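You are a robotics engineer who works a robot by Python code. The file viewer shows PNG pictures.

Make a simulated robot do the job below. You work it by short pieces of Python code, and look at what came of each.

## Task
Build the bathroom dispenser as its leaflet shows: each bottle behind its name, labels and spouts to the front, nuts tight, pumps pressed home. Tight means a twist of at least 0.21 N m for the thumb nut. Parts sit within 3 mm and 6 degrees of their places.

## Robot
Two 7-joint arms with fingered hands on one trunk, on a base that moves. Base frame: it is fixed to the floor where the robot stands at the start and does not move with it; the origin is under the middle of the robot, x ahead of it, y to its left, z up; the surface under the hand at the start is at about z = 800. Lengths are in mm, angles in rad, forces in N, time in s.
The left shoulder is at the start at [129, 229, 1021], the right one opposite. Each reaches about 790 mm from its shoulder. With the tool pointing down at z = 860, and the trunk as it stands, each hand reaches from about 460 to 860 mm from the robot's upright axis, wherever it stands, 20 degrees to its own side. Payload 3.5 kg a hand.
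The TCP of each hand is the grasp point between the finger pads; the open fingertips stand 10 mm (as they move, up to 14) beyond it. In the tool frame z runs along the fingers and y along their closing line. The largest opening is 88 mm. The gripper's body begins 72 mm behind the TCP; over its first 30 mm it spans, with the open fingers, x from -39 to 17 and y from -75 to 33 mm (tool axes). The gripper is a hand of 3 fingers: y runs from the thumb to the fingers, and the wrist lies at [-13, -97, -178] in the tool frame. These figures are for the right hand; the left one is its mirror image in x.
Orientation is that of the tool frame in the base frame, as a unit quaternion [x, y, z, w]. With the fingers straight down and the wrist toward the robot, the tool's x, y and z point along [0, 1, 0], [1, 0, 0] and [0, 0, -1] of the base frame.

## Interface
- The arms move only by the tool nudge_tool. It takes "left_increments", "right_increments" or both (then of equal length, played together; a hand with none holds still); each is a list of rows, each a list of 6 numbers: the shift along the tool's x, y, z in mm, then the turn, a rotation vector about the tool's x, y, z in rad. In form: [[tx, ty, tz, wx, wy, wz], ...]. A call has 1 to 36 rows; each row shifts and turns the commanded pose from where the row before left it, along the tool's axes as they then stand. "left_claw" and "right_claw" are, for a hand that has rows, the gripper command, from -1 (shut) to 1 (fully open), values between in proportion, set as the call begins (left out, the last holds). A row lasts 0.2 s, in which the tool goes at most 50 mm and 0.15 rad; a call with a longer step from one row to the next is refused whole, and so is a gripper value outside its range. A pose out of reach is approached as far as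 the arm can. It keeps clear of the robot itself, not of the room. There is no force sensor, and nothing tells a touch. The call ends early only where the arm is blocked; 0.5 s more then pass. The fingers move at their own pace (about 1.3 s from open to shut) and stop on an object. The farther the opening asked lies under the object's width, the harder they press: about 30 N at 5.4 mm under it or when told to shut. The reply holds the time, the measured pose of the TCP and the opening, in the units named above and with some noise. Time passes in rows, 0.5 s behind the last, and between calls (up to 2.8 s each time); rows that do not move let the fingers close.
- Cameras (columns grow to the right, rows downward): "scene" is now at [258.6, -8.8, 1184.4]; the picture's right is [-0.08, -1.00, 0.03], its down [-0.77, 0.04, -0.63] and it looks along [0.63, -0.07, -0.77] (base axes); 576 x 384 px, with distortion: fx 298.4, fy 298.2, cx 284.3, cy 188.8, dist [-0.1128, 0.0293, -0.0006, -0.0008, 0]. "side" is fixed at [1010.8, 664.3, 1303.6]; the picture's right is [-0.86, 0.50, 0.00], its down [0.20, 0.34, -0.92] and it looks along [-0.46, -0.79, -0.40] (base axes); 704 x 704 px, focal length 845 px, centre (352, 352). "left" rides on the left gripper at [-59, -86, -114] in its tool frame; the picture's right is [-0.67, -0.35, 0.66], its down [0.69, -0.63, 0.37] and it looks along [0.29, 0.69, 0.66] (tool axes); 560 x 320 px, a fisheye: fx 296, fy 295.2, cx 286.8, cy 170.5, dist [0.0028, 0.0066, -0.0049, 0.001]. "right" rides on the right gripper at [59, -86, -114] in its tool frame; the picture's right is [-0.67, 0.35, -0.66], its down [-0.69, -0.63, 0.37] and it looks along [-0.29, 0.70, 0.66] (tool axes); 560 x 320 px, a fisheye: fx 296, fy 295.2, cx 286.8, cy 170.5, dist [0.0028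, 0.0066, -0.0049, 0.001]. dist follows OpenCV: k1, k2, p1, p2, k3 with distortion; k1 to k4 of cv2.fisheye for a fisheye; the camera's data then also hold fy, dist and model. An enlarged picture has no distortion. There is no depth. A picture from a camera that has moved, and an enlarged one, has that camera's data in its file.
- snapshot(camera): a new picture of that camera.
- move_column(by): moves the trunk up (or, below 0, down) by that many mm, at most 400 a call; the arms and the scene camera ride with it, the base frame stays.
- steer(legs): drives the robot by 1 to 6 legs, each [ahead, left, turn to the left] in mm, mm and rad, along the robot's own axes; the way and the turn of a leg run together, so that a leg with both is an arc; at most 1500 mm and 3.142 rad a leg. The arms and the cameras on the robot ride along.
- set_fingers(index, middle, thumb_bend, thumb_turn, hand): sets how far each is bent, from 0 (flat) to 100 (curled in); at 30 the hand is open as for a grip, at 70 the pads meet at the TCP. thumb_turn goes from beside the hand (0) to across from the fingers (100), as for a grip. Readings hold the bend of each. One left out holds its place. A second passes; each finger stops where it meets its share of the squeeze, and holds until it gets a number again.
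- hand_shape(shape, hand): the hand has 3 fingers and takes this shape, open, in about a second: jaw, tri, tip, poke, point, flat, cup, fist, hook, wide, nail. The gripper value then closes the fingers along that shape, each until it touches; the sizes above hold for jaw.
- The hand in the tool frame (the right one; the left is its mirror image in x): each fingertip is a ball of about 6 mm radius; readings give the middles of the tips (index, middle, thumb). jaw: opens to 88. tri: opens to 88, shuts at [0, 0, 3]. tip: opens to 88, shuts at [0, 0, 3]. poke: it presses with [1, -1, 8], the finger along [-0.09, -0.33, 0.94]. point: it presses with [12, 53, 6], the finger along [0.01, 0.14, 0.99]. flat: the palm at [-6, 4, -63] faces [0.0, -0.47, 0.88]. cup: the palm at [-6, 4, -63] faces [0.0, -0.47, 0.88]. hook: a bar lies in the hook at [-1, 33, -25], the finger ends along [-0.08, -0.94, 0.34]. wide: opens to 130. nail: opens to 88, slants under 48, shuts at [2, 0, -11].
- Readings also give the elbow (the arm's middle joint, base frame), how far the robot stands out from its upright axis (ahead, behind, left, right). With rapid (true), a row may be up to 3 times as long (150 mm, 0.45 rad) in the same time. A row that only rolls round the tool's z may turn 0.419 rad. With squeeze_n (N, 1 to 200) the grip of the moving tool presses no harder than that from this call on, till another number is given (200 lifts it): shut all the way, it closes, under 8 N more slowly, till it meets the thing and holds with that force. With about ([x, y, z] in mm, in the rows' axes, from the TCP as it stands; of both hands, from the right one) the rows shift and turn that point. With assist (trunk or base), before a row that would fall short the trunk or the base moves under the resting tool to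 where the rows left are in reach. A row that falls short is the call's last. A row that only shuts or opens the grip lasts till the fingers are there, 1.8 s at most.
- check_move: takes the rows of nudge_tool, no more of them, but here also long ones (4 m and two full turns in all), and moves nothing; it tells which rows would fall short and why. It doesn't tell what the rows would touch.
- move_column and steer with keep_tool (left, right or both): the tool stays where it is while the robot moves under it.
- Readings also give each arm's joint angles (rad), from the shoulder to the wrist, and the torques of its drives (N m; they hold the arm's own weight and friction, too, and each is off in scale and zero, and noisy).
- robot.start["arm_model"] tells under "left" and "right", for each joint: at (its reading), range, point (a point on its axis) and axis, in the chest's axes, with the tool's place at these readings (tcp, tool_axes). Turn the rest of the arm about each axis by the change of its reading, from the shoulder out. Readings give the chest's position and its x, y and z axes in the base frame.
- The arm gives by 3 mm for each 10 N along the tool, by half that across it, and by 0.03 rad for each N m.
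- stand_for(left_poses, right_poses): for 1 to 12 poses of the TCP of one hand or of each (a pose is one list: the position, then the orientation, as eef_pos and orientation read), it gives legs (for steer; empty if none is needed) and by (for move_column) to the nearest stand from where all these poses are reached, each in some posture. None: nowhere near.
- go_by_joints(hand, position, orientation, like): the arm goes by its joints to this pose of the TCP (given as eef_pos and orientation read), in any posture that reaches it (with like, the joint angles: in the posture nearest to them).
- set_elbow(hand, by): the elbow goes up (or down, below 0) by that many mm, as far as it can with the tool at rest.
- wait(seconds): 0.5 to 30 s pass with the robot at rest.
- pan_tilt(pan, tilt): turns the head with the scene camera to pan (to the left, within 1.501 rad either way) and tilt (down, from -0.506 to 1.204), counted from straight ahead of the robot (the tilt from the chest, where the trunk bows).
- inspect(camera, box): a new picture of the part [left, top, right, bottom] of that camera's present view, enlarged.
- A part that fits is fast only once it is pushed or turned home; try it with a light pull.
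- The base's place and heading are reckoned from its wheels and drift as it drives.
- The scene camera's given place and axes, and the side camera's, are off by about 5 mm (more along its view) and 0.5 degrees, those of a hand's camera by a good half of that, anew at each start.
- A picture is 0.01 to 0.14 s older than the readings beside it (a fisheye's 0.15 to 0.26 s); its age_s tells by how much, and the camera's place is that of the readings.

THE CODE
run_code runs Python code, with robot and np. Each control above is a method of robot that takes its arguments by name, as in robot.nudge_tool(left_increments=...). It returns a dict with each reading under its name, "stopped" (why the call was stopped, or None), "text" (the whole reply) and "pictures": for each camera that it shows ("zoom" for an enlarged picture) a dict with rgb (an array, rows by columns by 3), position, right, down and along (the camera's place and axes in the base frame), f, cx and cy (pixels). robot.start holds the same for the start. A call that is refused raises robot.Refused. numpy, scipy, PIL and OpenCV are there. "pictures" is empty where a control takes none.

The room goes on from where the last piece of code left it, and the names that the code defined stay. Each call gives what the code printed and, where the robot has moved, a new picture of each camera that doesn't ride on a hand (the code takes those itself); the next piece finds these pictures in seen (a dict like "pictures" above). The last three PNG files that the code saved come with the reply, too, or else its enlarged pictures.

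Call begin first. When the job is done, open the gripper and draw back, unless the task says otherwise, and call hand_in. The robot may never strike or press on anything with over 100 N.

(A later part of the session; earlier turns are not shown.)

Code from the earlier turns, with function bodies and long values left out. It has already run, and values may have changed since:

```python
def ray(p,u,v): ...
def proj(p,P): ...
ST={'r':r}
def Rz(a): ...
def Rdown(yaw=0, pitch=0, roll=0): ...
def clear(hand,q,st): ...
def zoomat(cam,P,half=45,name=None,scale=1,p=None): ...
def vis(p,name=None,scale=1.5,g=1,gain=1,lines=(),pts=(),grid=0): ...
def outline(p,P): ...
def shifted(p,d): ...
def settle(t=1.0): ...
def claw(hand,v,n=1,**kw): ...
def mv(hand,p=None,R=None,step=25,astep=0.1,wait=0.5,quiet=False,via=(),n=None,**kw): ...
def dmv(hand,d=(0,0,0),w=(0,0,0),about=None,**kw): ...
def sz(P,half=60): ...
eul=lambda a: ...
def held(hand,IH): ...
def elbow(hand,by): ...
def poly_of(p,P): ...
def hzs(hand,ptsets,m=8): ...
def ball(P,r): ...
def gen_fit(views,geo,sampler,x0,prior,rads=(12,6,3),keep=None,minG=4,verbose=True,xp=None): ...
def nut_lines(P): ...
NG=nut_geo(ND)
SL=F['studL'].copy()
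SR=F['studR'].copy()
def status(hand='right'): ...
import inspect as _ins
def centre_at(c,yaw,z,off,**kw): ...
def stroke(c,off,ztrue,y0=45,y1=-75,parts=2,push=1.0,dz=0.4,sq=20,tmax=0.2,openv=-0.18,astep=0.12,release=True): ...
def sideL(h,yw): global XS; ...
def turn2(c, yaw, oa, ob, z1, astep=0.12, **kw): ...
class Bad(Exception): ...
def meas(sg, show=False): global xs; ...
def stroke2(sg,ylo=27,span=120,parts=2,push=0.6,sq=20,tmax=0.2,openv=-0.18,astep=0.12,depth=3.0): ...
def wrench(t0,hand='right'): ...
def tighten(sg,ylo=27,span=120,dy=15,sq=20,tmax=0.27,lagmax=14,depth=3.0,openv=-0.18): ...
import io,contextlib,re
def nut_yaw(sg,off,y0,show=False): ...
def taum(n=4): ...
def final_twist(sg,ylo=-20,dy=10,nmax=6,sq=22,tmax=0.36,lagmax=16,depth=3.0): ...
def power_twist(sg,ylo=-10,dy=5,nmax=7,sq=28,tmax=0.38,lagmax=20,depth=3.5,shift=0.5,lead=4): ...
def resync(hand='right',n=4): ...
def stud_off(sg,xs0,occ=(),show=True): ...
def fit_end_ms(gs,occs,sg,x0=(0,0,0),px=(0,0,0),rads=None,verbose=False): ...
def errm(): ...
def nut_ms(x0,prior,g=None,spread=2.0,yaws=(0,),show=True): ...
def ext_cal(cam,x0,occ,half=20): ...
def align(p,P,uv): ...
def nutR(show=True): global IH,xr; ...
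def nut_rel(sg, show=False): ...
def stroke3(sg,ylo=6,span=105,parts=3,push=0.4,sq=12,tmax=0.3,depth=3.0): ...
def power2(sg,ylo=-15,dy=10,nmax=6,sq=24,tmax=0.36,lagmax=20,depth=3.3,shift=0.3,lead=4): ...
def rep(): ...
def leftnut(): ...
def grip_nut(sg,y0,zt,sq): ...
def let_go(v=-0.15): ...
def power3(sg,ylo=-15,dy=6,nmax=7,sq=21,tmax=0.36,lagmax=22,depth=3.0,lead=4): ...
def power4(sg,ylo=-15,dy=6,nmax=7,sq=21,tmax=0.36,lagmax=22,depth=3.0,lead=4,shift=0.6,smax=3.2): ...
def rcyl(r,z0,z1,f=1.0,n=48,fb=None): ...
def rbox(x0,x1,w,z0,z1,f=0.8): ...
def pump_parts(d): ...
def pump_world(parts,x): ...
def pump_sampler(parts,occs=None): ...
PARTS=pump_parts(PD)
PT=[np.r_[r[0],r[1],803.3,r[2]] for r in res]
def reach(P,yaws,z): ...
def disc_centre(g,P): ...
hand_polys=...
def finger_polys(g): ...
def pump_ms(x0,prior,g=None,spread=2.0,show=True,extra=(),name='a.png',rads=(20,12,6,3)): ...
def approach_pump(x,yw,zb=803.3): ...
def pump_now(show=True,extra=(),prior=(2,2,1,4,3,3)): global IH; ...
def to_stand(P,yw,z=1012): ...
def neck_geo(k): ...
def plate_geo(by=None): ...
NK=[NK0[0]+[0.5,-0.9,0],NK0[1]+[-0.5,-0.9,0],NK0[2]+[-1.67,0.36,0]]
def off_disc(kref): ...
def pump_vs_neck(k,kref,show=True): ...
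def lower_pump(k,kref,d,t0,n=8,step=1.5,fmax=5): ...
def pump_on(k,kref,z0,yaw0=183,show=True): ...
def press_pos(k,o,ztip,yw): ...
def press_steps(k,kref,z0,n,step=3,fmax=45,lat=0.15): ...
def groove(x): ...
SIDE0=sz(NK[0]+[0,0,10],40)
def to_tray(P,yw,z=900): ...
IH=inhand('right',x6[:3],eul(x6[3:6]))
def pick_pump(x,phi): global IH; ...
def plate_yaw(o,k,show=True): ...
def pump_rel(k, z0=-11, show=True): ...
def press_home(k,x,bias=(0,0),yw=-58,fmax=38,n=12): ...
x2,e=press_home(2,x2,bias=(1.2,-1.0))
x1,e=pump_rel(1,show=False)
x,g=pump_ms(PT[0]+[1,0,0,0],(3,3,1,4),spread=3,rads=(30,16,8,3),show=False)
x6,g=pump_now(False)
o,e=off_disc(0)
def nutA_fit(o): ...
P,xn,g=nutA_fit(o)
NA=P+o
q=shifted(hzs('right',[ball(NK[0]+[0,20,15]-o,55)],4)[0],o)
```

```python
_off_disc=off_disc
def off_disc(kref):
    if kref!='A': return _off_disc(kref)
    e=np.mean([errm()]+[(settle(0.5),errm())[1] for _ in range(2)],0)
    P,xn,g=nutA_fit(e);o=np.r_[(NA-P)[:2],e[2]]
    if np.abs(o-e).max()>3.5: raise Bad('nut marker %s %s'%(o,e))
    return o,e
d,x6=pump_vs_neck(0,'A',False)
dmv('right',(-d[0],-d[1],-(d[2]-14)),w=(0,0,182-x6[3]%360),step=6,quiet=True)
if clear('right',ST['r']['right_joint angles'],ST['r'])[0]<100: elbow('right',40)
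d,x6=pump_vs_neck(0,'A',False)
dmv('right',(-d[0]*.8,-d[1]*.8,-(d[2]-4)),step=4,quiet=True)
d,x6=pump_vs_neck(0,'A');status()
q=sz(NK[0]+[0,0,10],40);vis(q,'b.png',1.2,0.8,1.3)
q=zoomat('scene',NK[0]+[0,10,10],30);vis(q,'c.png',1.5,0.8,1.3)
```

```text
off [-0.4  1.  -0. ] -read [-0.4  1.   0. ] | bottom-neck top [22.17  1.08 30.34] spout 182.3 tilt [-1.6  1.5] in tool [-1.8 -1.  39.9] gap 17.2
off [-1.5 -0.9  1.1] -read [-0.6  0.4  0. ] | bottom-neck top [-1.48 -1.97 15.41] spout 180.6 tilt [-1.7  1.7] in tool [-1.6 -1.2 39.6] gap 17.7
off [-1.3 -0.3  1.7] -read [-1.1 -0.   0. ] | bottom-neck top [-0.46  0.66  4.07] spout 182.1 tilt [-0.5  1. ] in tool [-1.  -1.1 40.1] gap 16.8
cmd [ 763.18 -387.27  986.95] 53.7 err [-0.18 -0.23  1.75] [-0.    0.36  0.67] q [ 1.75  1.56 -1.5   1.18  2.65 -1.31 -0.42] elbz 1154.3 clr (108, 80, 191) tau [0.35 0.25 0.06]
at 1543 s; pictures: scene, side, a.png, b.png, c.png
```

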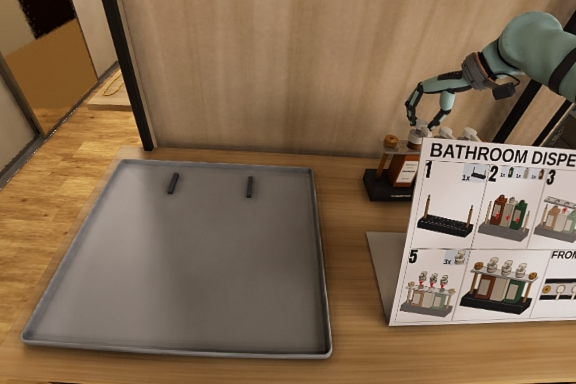

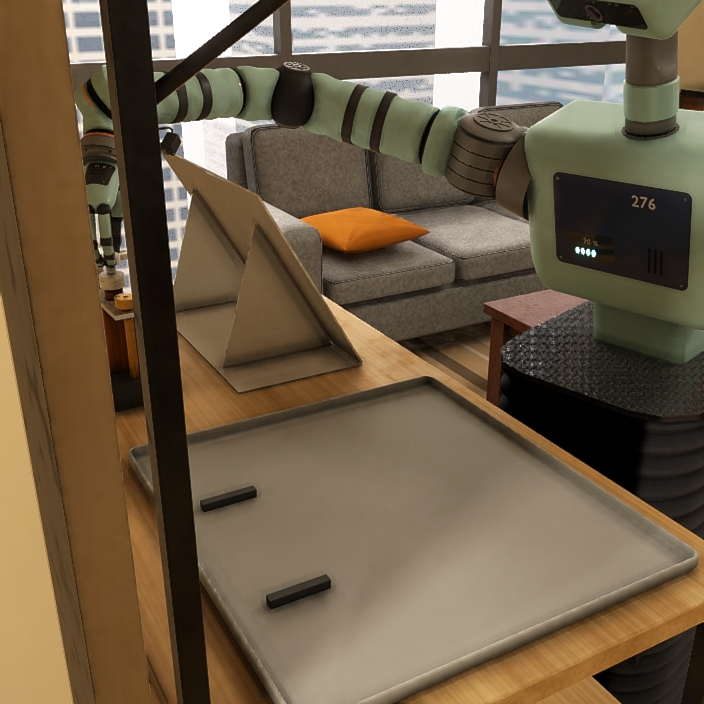

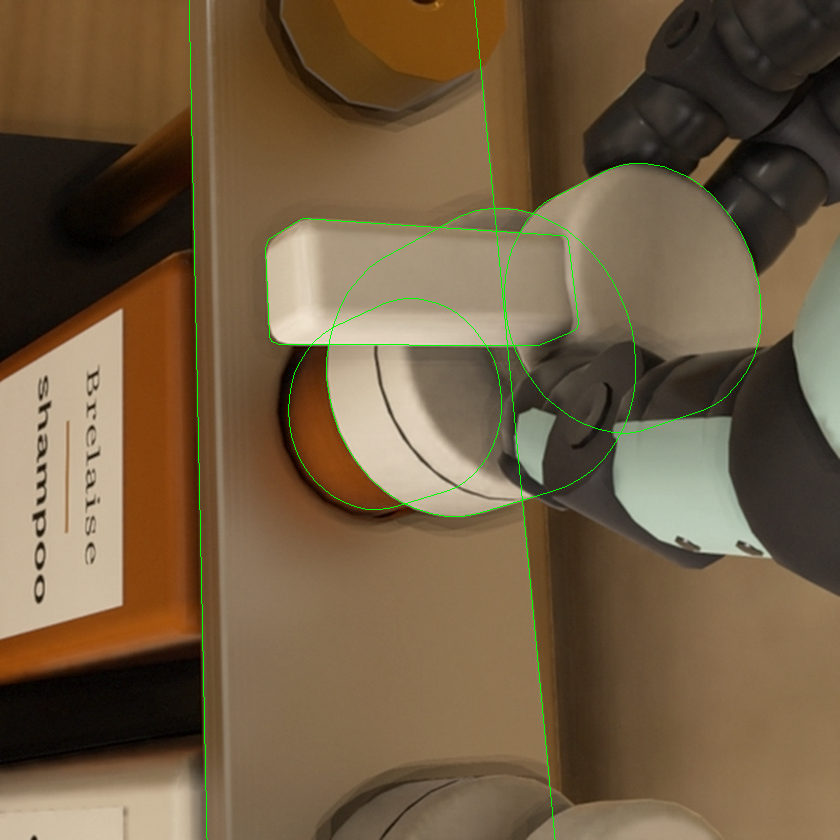

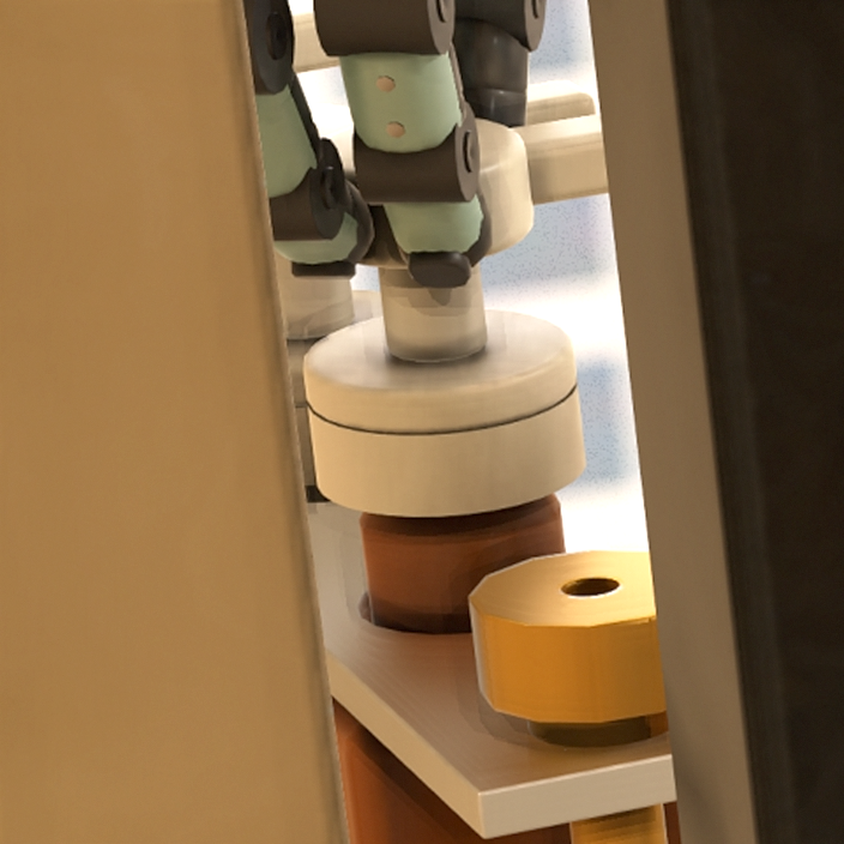

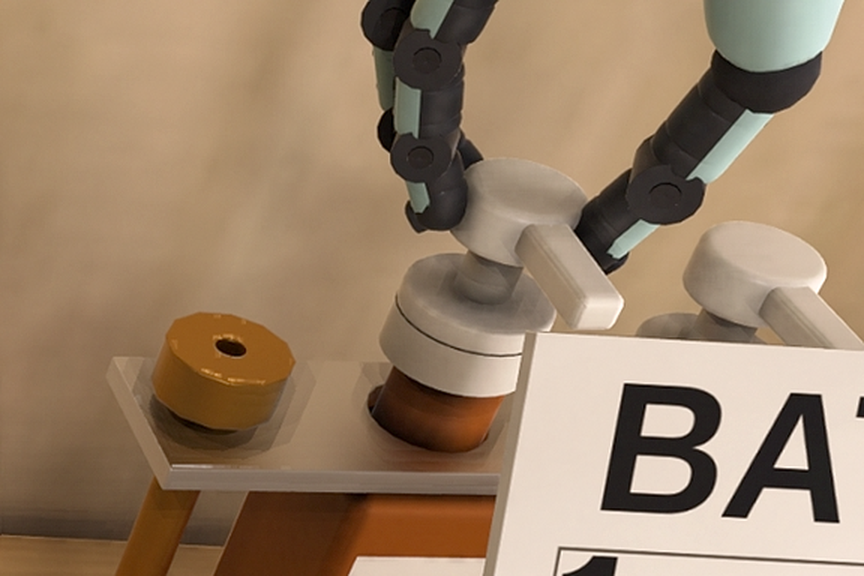

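```python
NK[0]=NK[0]+[-0.7,0,0]
with contextlib.redirect_stdout(io.StringIO()): dmv('right',(-0.2,-0.6,-2.0),quiet=True)
t0=taum(2)
d,x6=pump_vs_neck(0,'A',False)
import builtins
_dmv=dmv
def dmv(*a,**k):
    if k.get('quiet'):
        f=io.StringIO()
        with contextlib.redirect_stdout(f): r=_dmv(*a,**k)
        if ST['r']['stopped']: print(f.getvalue())
        return r
    return _dmv(*a,**k)
d,x6=lower_pump(0,'A',d,t0,n=11,step=1.6,fmax=8.5)
q=sz(NK[0]+[0,0,10],40);vis(q,'b.png',1.2,0.8,1.3)
```

```text
off [0.4 1.1 0.3] -read [0.1 1.2 0. ] | bottom-neck top [1.25 1.43 0.79] spout 180.8 tilt [-0.2  1.3] in tool [-0.7 -1.4 39.9] gap 17.3
z 983.3 F [-0.2 -0.1  0.3]
off [0.3 0.7 0.3] -read [0.4 1.6 0. ] | bottom-neck top [ 0.36  0.14 -0.62] spout 180.7 tilt [-0.2  1.3] in tool [-0.7 -1.5 39.8] gap 17.3
z 981.7 F [-0.3 -0.1  0.7]
off [0.6 0.7 0.2] -read [-0.5  1.2  0. ] | bottom-neck top [ 0.52  0.25 -2.52] spout 181.6 tilt [-0.   0.8] in tool [-0.6 -1.5 39.9] gap 16.7
z 980.1 F [-0.6 -0.2  1.5]
off [0.9 0.7 1.1] -read [-0.   1.1  0. ] | bottom-neck top [ 0.56  0.28 -3.05] spout 181.5 tilt [0.3 0.8] in tool [-0.3 -1.6 39.8] gap 16.5
z 978.5 F [-0.7 -0.3  3.7]
off [0.2 0.5 2.2] -read [-0.1  1.   0. ] | bottom-neck top [ 0.02 -0.17 -3.41] spout 180.9 tilt [-0.1  1.4] in tool [-0.6 -1.7 39.6] gap 16.5
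z 976.9 F [-0.1 -0.1  4.5]
off [-0.5  1.   3. ] -read [0.3 1.9 0. ] | bottom-neck top [ 0.26  0.06 -4.11] spout 180.9 tilt [-1.4  1.8] in tool [-1.4 -1.4 39.5] gap 17.1
z 975.3 F [-0.1  0.5  6.7]
off [-1.4 -0.2  5.2] -read [-1.7  0.2  0. ] | bottom-neck top [-0.6  -0.78 -3.06] spout 180.8 tilt [-1.7  1.2] in tool [-1.3 -1.1 39.1] gap 17.0
z 973.7 F [-0.5  0.1  7.3]
off [-0.7 -0.5  5.5] -read [-0.4  0.6  0. ] | bottom-neck top [-0.62 -0.72 -3.86] spout 180.8 tilt [-0.3  0.5] in tool [-0.5 -1.2 38.6] gap 19.2
z 972.1 F [-0.7 -0.5  8.7]
off [-0.7  0.3  6.3] -read [-1.1  0.5  0. ] | bottom-neck top [-0.39 -0.53 -4.35] spout 180.9 tilt [-0.8  1. ] in tool [-1.  -1.5 38.2] gap 19.5
off [-0.6  0.1  6.3] -read [-1.1  0.4  0. ] | bottom-neck top [-0.4  -0.51 -4.45] spout 181.0 tilt [-1.   1.3] in tool [-0.9 -1.5 38.4] gap 19.6
at 1562 s; pictures: scene, side, a.png, b.png
```

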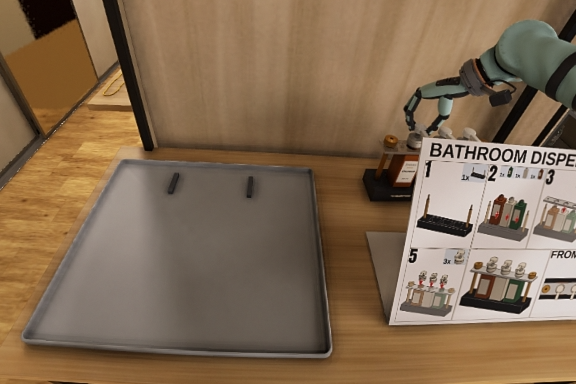

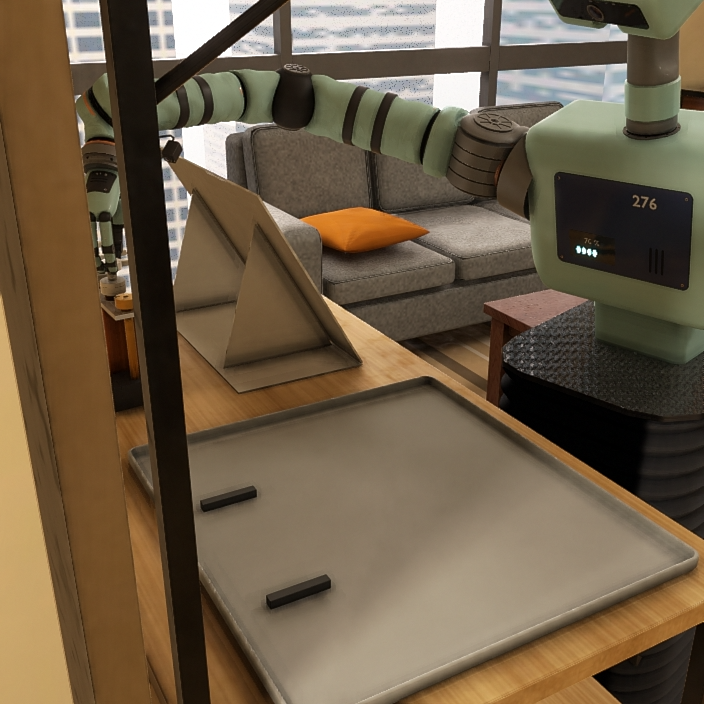

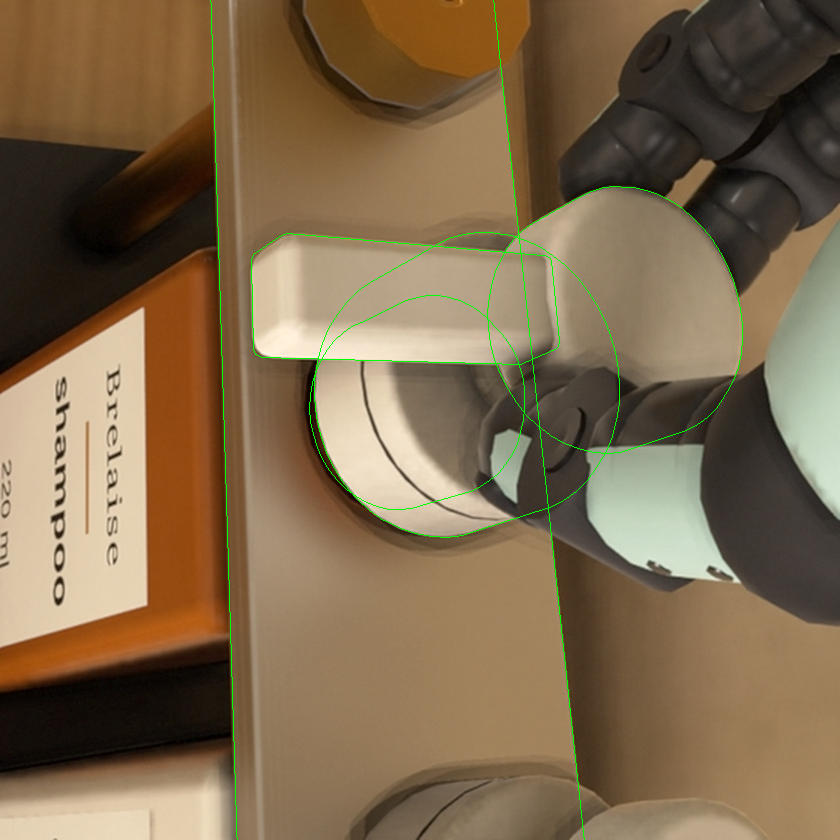

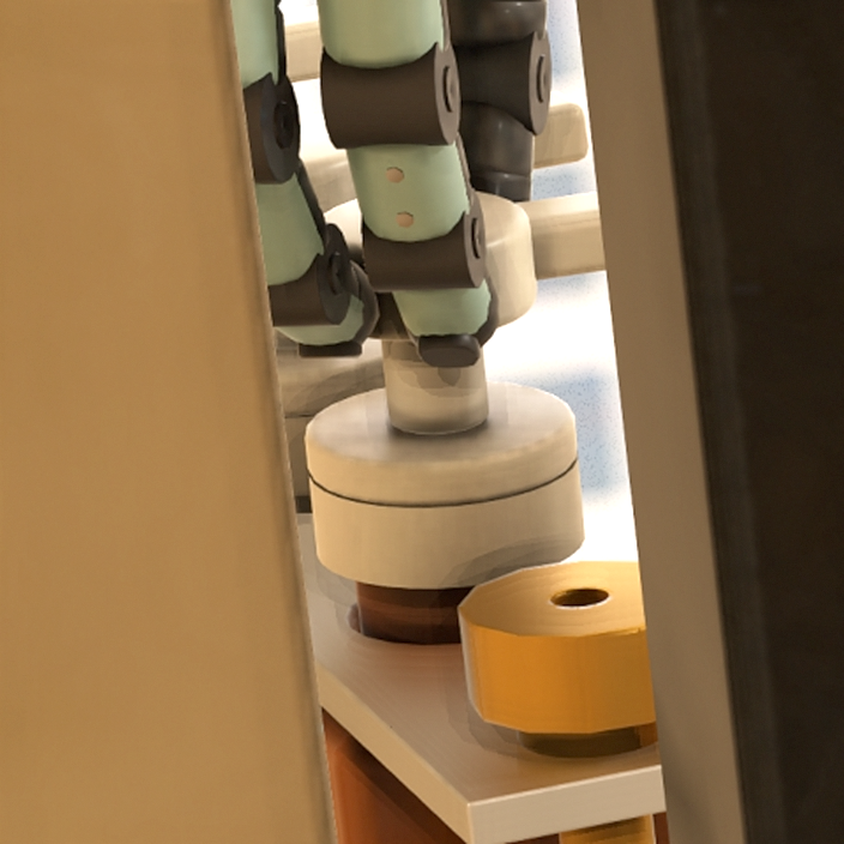

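```python
pn,Rn=held('right',IH)
dmv('right',(0.5,-0.5,-1.2),w=(0,0,1.0),about=pn,quiet=True)
d,x6=pump_vs_neck(0,'A',False)
dmv('right',(0,0,5.5),n=4,quiet=True)
claw('right',-0.15);settle(0.8)
dmv('right',(0,0,32),step=8,quiet=True)
claw('right',-1,squeeze_n=30);settle(0.8);print(ST['r']['right_fingertips'])
mv('right',NK[0]+[0,0,62],Rdown(-58));resync(n=3)
x0,e=pump_rel(0,z0=-5)
```

```text
off [0.6 1.1 5.6] -read [1.7 0.7 0. ] | bottom-neck top [ 0.61  0.17 -6.06] spout 182.0 tilt [-0.   1.1] in tool [-0.2 -1.7 38.1] gap 19.3
right gap 35.7 tips [[7.2, 24.1, 3.8], [-7.4, 23.7, 2.6], [-0.2, -25.0, 3.4]] bend [53.0, 53.0, 54.0, 100.0] None
right gap 0.0 tips [[6.9, 1.8, 2.8], [-7.2, 3.4, 2.7], [0.3, -4.5, 2.0]] bend [70.0, 71.0, 70.0, 100.0] None
[[6.8, -2.2, 2.2], [-7.5, 1.7, 2.4], [-0.2, 2.0, 0.1]]
right cmd [ 761.84 -389.72 1006.5 ] [-58.   0.   0.] err [ 2.46 -0.18  0.8 ] [-0.27  0.52  0.52] gap 0.0 q [ 2.19  1.37 -1.95  1.43  1.97 -1.85  2.28] elb [ 454. -464. 1208.] clr (144, 179, 161)
resync [ 2.46 -0.28  0.8 ] [-0.27  0.52  0.52]
pump [ 764.35 -389.    938.63  181.7     0.6     0.5 ] inl 301 med 0.25 base in tool [ 0.57 -0.82 68.67]
   k 0 e [0. 0. 0.] rel [ 2.51  0.71 -5.87] tilt [-0.6  0.5]
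at 1580 s; pictures: scene, side, a.png
```

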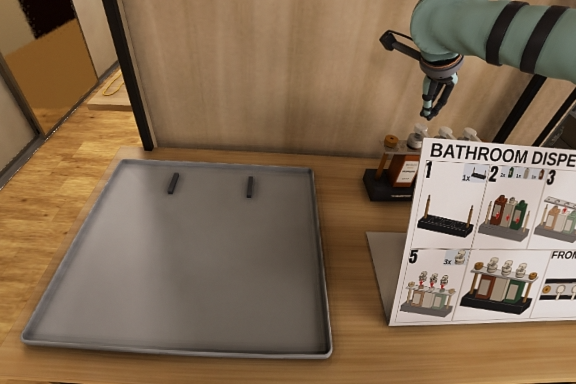

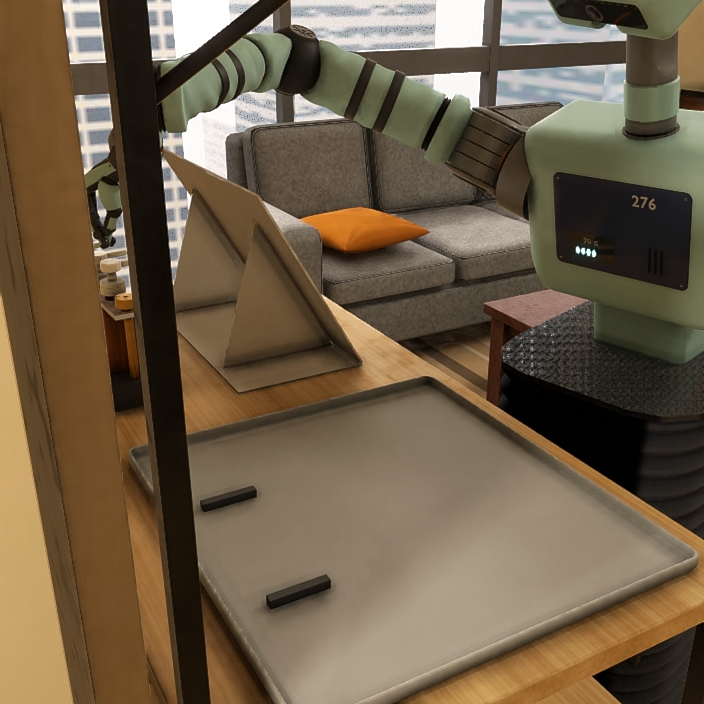

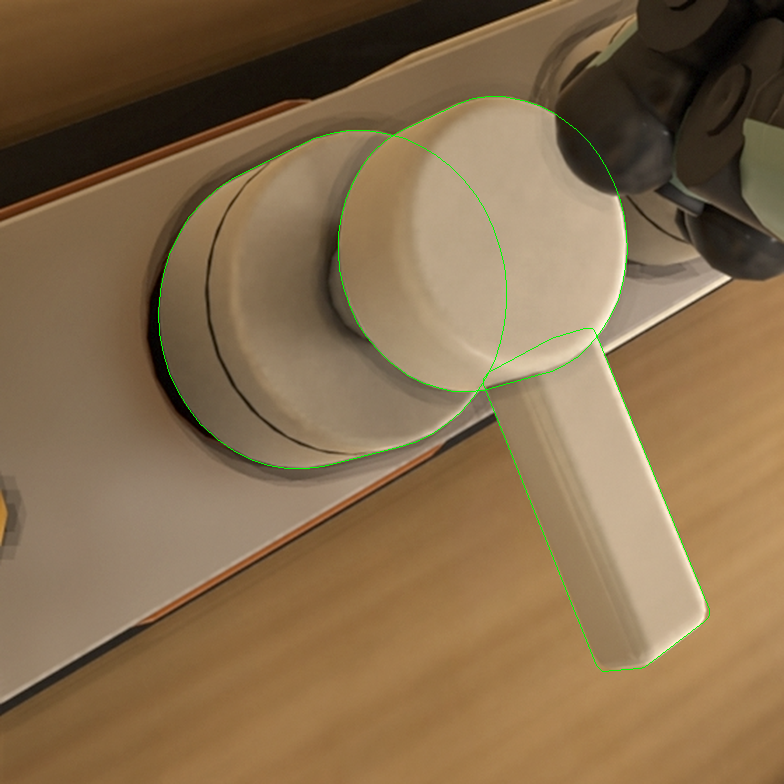

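```python
src=_ins.getsource(press_home).replace("x,e=pump_rel(k,show=False);top","x,e=pump_rel(k,z0=z0,show=False);top").replace("fmax=38,n=12):","fmax=38,n=12,z0=-11):")
exec(src)
NK[0]=NK[0]+[1.8,0.3,0]
x0,e=press_home(0,x0,bias=(0.5,-1.0),z0=-6)
x1,e=pump_rel(1,show=False);print(x0[:3]-x1[:3])
q=sz(NK[0]+[0,0,10],40);vis(q,'b.png',1.2,0.8,1.3)
```

```text
pump [ 765.03 -388.84  938.95  181.76    0.63    0.47] inl 297 med 0.27 base in tool [ 0.67 -1.54 60.28]
   k 0 e [-2.2 -0.5  0. ] rel [-0.76  0.08 -5.51] tilt [-0.6  0.4]
in 2.7 give [-2.2  0.6  0.3] W [-0.5  0.3 -2.5]
in 2.9 give [-1.9  0.7  3.1] W [-0.6  0.8 -7.5]
in 4.5 give [-2.3  1.8  4.5] W [ 0.4  0.1 -8.8]
in 4.3 give [-1.7  2.2  7.7] W [  0.7   1.2 -12.6]
in 6.4 give [-1.4  1.2  8.6] W [ -1.4   1.  -18.4]
in 6.7 give [-1.2  1.2 11.3] W [ -1.2   2.6 -22.9]
in 6.8 give [-1.3  1.4 14.2] W [ -2.4   3.9 -29.3]
in 7.6 give [-3.7  2.2 16.4] W [ -3.2   3.6 -35.6]
in 7.8 give [-3.9  2.4 19.2] W [ -2.7   3.4 -40.6]
resync [-0.78 -0.71 -1.31] [0.13 0.39 0.52]
pump [ 763.78 -390.81  934.56  183.1     0.4     0.79] inl 311 med 0.22 base in tool [-1.14 -2.36 67.87]
   k 0 e [-0.4  0.9  0.6] rel [-0.26 -0.45 -9.3 ] tilt [-0.4  0.8]
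pump [ 766.24 -447.67  936.81  182.42    1.37    4.72] inl 54 med 0.76 base in tool [-29.19  47.16  65.62]
   k 1 e [-0.6  1.4  1. ] rel [ 1.05  1.44 -6.72] tilt [-1.6  4.7]
[-2.45 56.86 -2.25]
at 1603 s; pictures: scene, side, a.png, b.png
```

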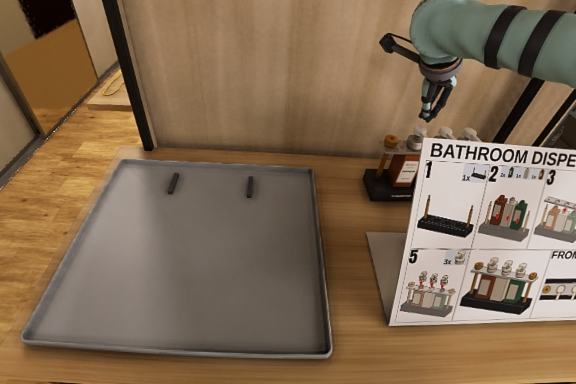

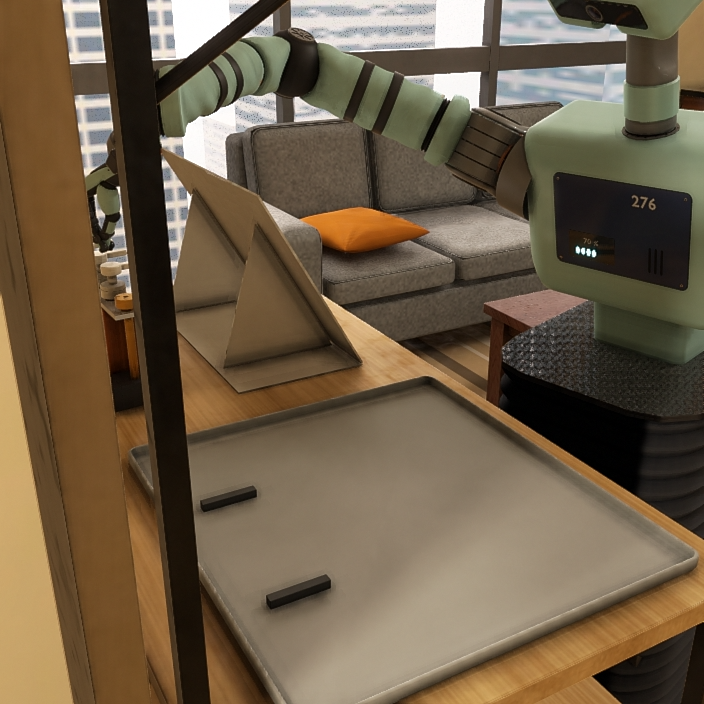

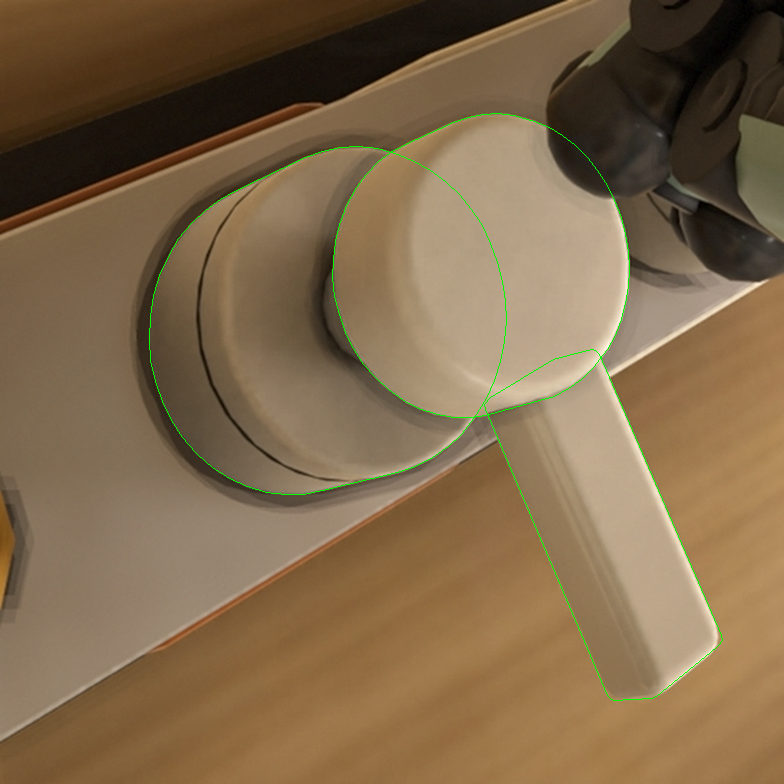

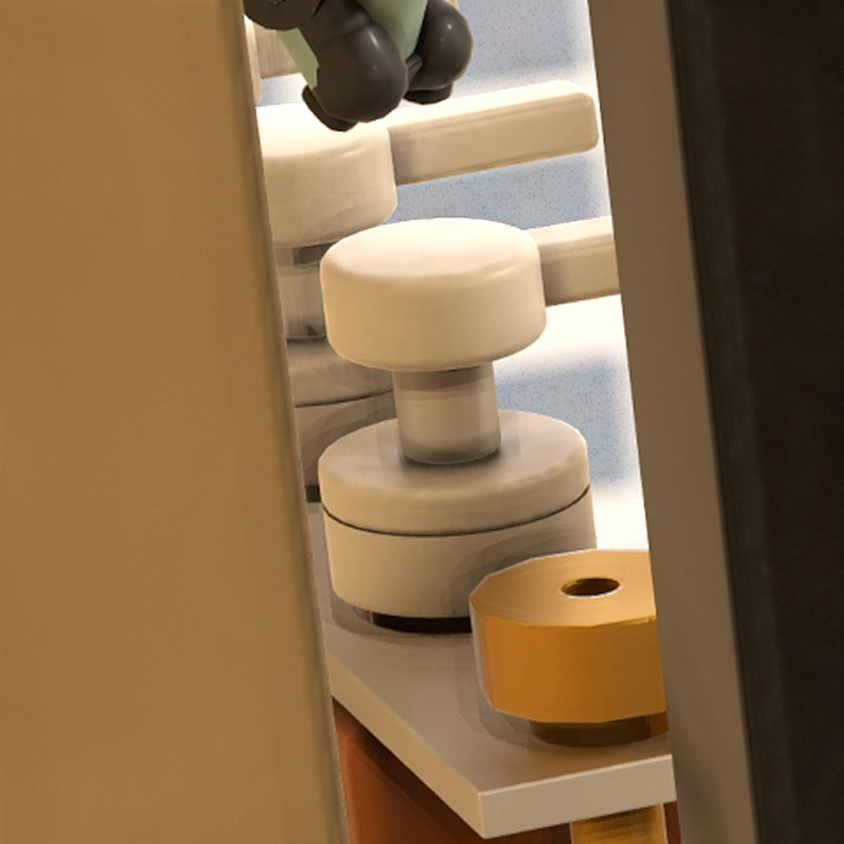

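```python
def on_axis(g,uv,c):
    o,a=ray(g,*uv);o=np.array(o);a=np.array(a);t=((c[:2]-o[:2])@a[:2])/(a[:2]@a[:2]);return o+t*a
zn=on_axis(SIDE0,(380.5,408),NK[0]);print('neck top',zn-NK[0])
q=sz(NK[0]+[0,0,10],40)
occ=[poly_of(q,NG[:96]*1.05+NA),np.array([[0,0],[205,0],[272,704],[0,704]],np.float32),np.array([[490,0],[704,0],[704,704],[560,704]],np.float32)]
a=np.array(ray(q,*proj(q,NK[0]))[1]);e1=np.cross(a,[0,0,1]);e1/=np.linalg.norm(e1)
geo=lambda x:np.concatenate(pump_world(PARTS,np.r_[zn+x[0]*e1+[0,0,x[1]],183,0,0]))
xx=gen_fit([(q,None)],geo,pump_sampler(PARTS,{id(q['rgb']):occ}),[0,-10.5],[2,2],rads=(16,8,4,3),minG=2)
P=geo(xx);vis(q,'b.png',1.2,0.8,1.3,lines=[outline(q,b) for b in pump_world(PARTS,np.r_[zn+xx[0]*e1+[0,0,xx[1]],183,0,0])])
dmv('right',(0,0,25),quiet=True)
claw('right',0.6,squeeze_n=200)
mv('right',NK[1]+[25,10,95],Rdown(30));resync(n=3)
R3=[pump_rel(k,z0=-10,show=False)[0] for k in range(3)]
g=hzs('right',[ball(NK[1]+[0,0,-10],95)],4)[0]
vis(g,'a.png',2.0,0.8,1.2,lines=[outline(g,b) for x in R3 for b in pump_world(PARTS,x)])
```

```text
neck top [-2.8   0.68  1.44]
fit [ -0.05 -11.17] 
  sd [0.02 0.02] n [179] inl 163 med 0.39
right gap 70.8 tips [[7.3, 40.7, 4.0], [-6.2, 41.4, 4.0], [0.5, -42.0, 2.2]] bend [38.0, 38.0, 38.0, 99.0] None
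right cmd [ 789.59 -437.71 1039.5 ] [30.  0.  0.] err [ 0.91 -0.39  1.3 ] [-0.13  0.47  0.25] gap 70.8 q [ 1.91  1.57 -1.55  1.06  2.44 -1.33 -0.02] elb [ 430. -515. 1171.] clr (146, 133, 136)
resync [ 0.81 -0.39  1.4 ] [-0.13  0.47  0.25]
pump [ 763.21 -390.99  934.17  183.32    0.37    0.59] inl 283 med 0.31 base in tool [ 54.39   0.01 106.73]
   k 0 e [ 0.  0. -0.] rel [ -0.43  -1.57 -10.36] tilt [-0.4  0.6]
pump [ 765.69 -449.    934.13  185.75    0.18    0.07] inl 262 med 0.4 base in tool [  2.92 -26.85 106.77]
   k 1 e [ 0.  0. -0.] rel [  1.11  -1.29 -10.41] tilt [-0.2  0. ]
pump [ 768.24 -506.23  933.23  185.25   -0.12   -0.17] inl 198 med 0.2 base in tool [-47.92 -53.25 107.67]
   k 2 e [ 0.   0.  -0.1] rel [  0.98  -1.79 -11.37] tilt [ 0.1 -0.2]
at 1614 s; pictures: scene, side, b.png, a.png
```

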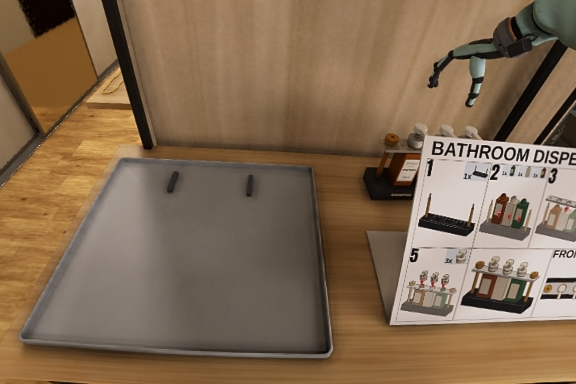

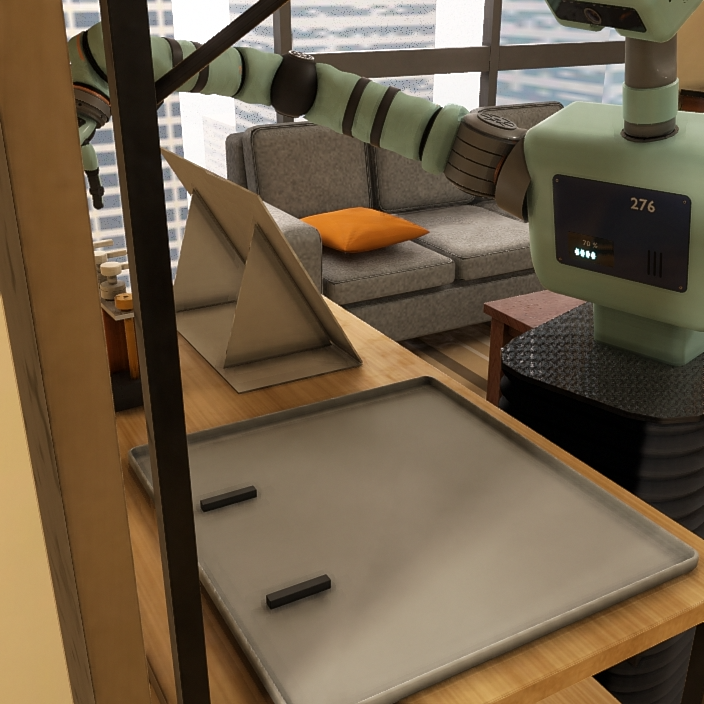

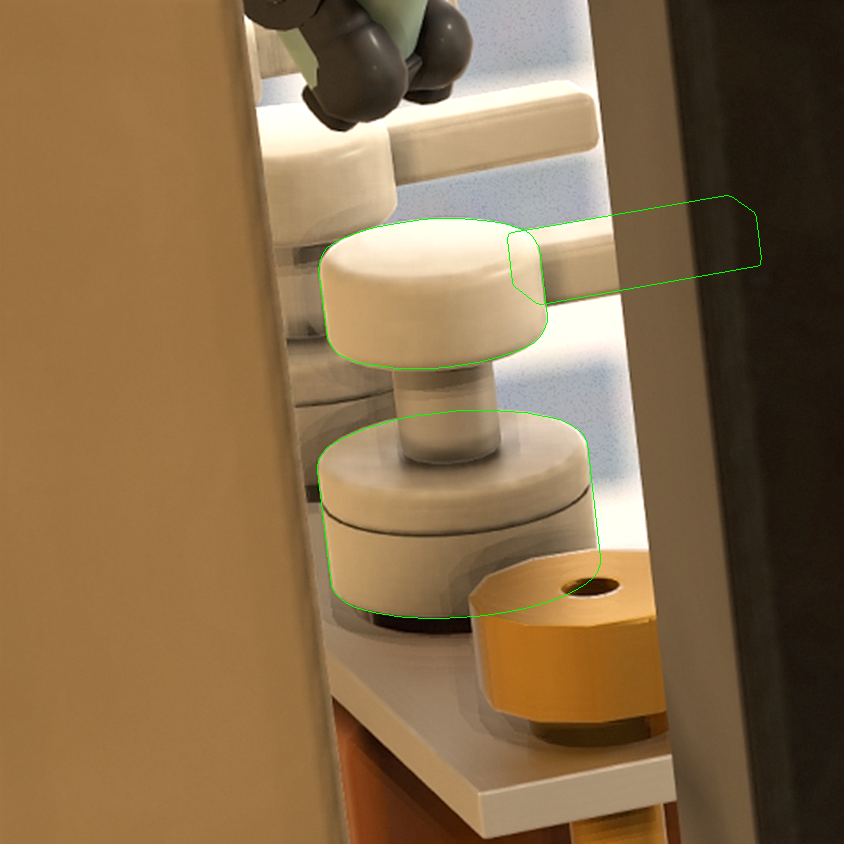

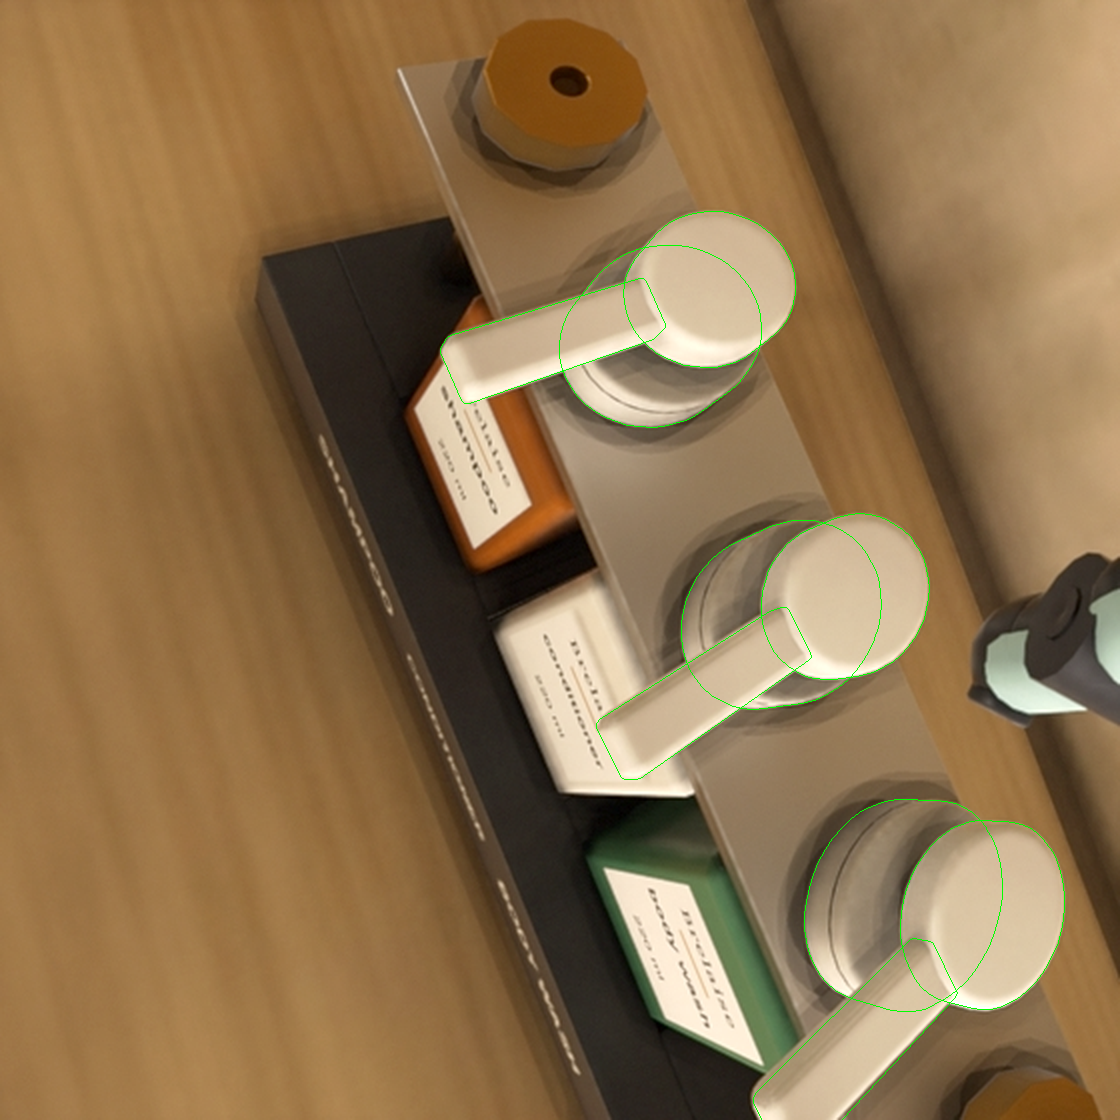

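```python
hp=hand_polys
with contextlib.redirect_stdout(io.StringIO()): mv('right',[775,-570,1025],Rdown(-5))
e=np.mean([(settle(0.5),errm())[1] for _ in range(2)],0)
x,g=nut_ms(np.r_[SR+[-2.5,-0.5,2.8]-e,14],(2,2,1,8),spread=2,yaws=(-8,0,8));print('right nut',x[:3]+e-SR,x[3]%30)
g=hzs('right',[ball(SR+[0,30,-20],70)],4)[0];vis(g,'b.png',1.6,0.8,1.2)
with contextlib.redirect_stdout(io.StringIO()):
    mv('right',[770,-440,1035],Rdown(10),wait=0);mv('right',[765,-335,1030],Rdown(25))
e=np.mean([(settle(0.5),errm())[1] for _ in range(2)],0)
x,g=nut_ms(np.r_[NA-e,13],(2,2,1,8),spread=2,yaws=(-8,0,8),show=False);print('left nut',x[:3]+e-SL,x[3]%30)
for p,y in [([710,-215,1035],30),([640,-110,1040],35),([540,-60,1050],35)]: mv('right',p,Rdown(y),wait=0)
claw('right',1.0);settle(1.0)
print(ST['r']['left_finger_gap'],ST['r']['left_eef_pos'])
```

```text
nut [ 769.61 -557.91  946.85   14.59] inl 124 med 0.15 in tool [11.58 -6.42 78.15]
right nut [-3.31 -0.51  2.06] 14.589932804004471
nut [ 763.42 -340.49  948.4    13.3 ] inl 139 med 0.3 in tool [-4.31 -3.75 81.6 ]
left nut [ 1.87 -1.67  3.01] 13.296445769675888
right cmd [ 710. -215. 1035.] [30.  0.  0.] err [-3.1  1.   0.9] [-0.26  0.02  0.41] gap 70.8 q [ 2.06  1.47 -1.58  1.75  1.98 -1.2   0.84] elb [ 444. -489. 1198.] clr (132, 126, 144)
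right cmd [ 640. -110. 1040.] [35.  0.  0.] err [-4.1  1.9  0. ] [-0.25  0.26  0.33] gap 70.8 q [ 2.19  1.3  -1.6   1.93  1.92 -1.23  1.16] elb [ 459. -444. 1222.] clr (178, 215, 160)
right cmd [ 540.  -60. 1050.] [35.  0.  0.] err [-3.5 -0.4 -0.6] [-0.25  0.26  0.23] gap 70.8 q [ 2.38  1.2  -1.62  2.16  1.93 -1.32  1.56] elb [ 453. -409. 1258.] clr (235, 303, 194)
right gap 88.0 tips [[6.8, 49.7, 2.3], [-6.9, 49.9, 4.0], [0.4, -50.3, 0.8]] bend [30.0, 30.0, 33.0, 97.0] None
88.0 [431.8, 333.0, 1130.0]
at 1630 s; pictures: scene, side, a.png, b.png
```

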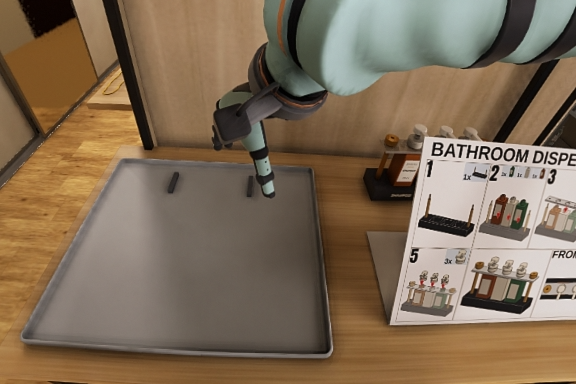

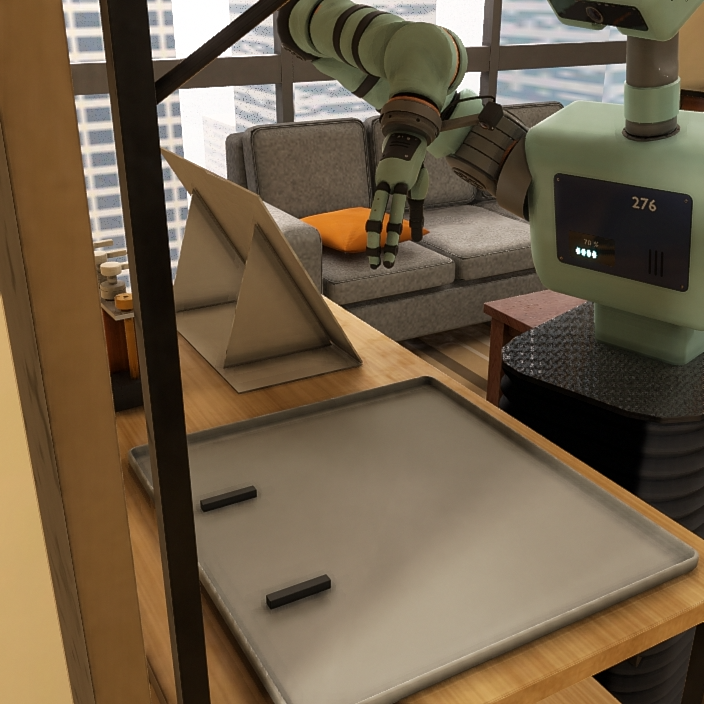

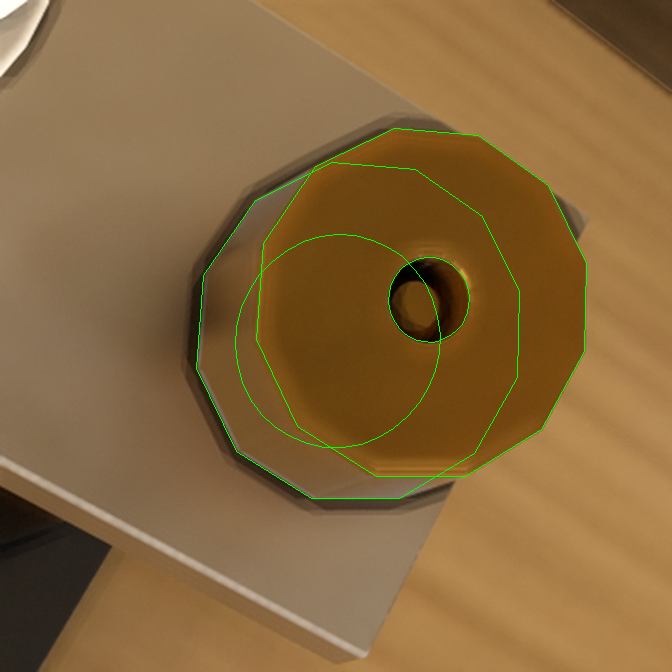

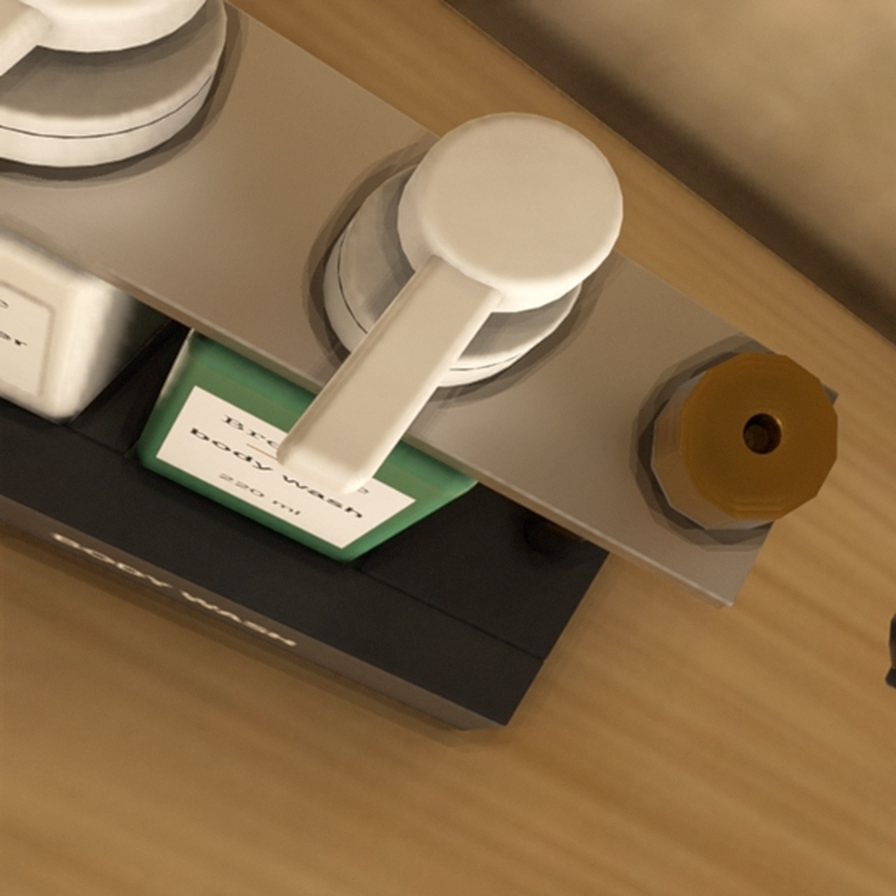

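```python
from PIL import Image
r=robot.snapshot(camera="side")
Image.fromarray(r["pictures"]["side"]["rgb"]).save("final_side.png")
r2=robot.snapshot(camera="scene")
Image.fromarray(r2["pictures"]["scene"]["rgb"]).resize((1152,768),Image.LANCZOS).save("final_scene.png")
print(r2["text"][:1200])
```

```text
taken
at 1630 s; pictures: final_side.png, final_scene.png
```

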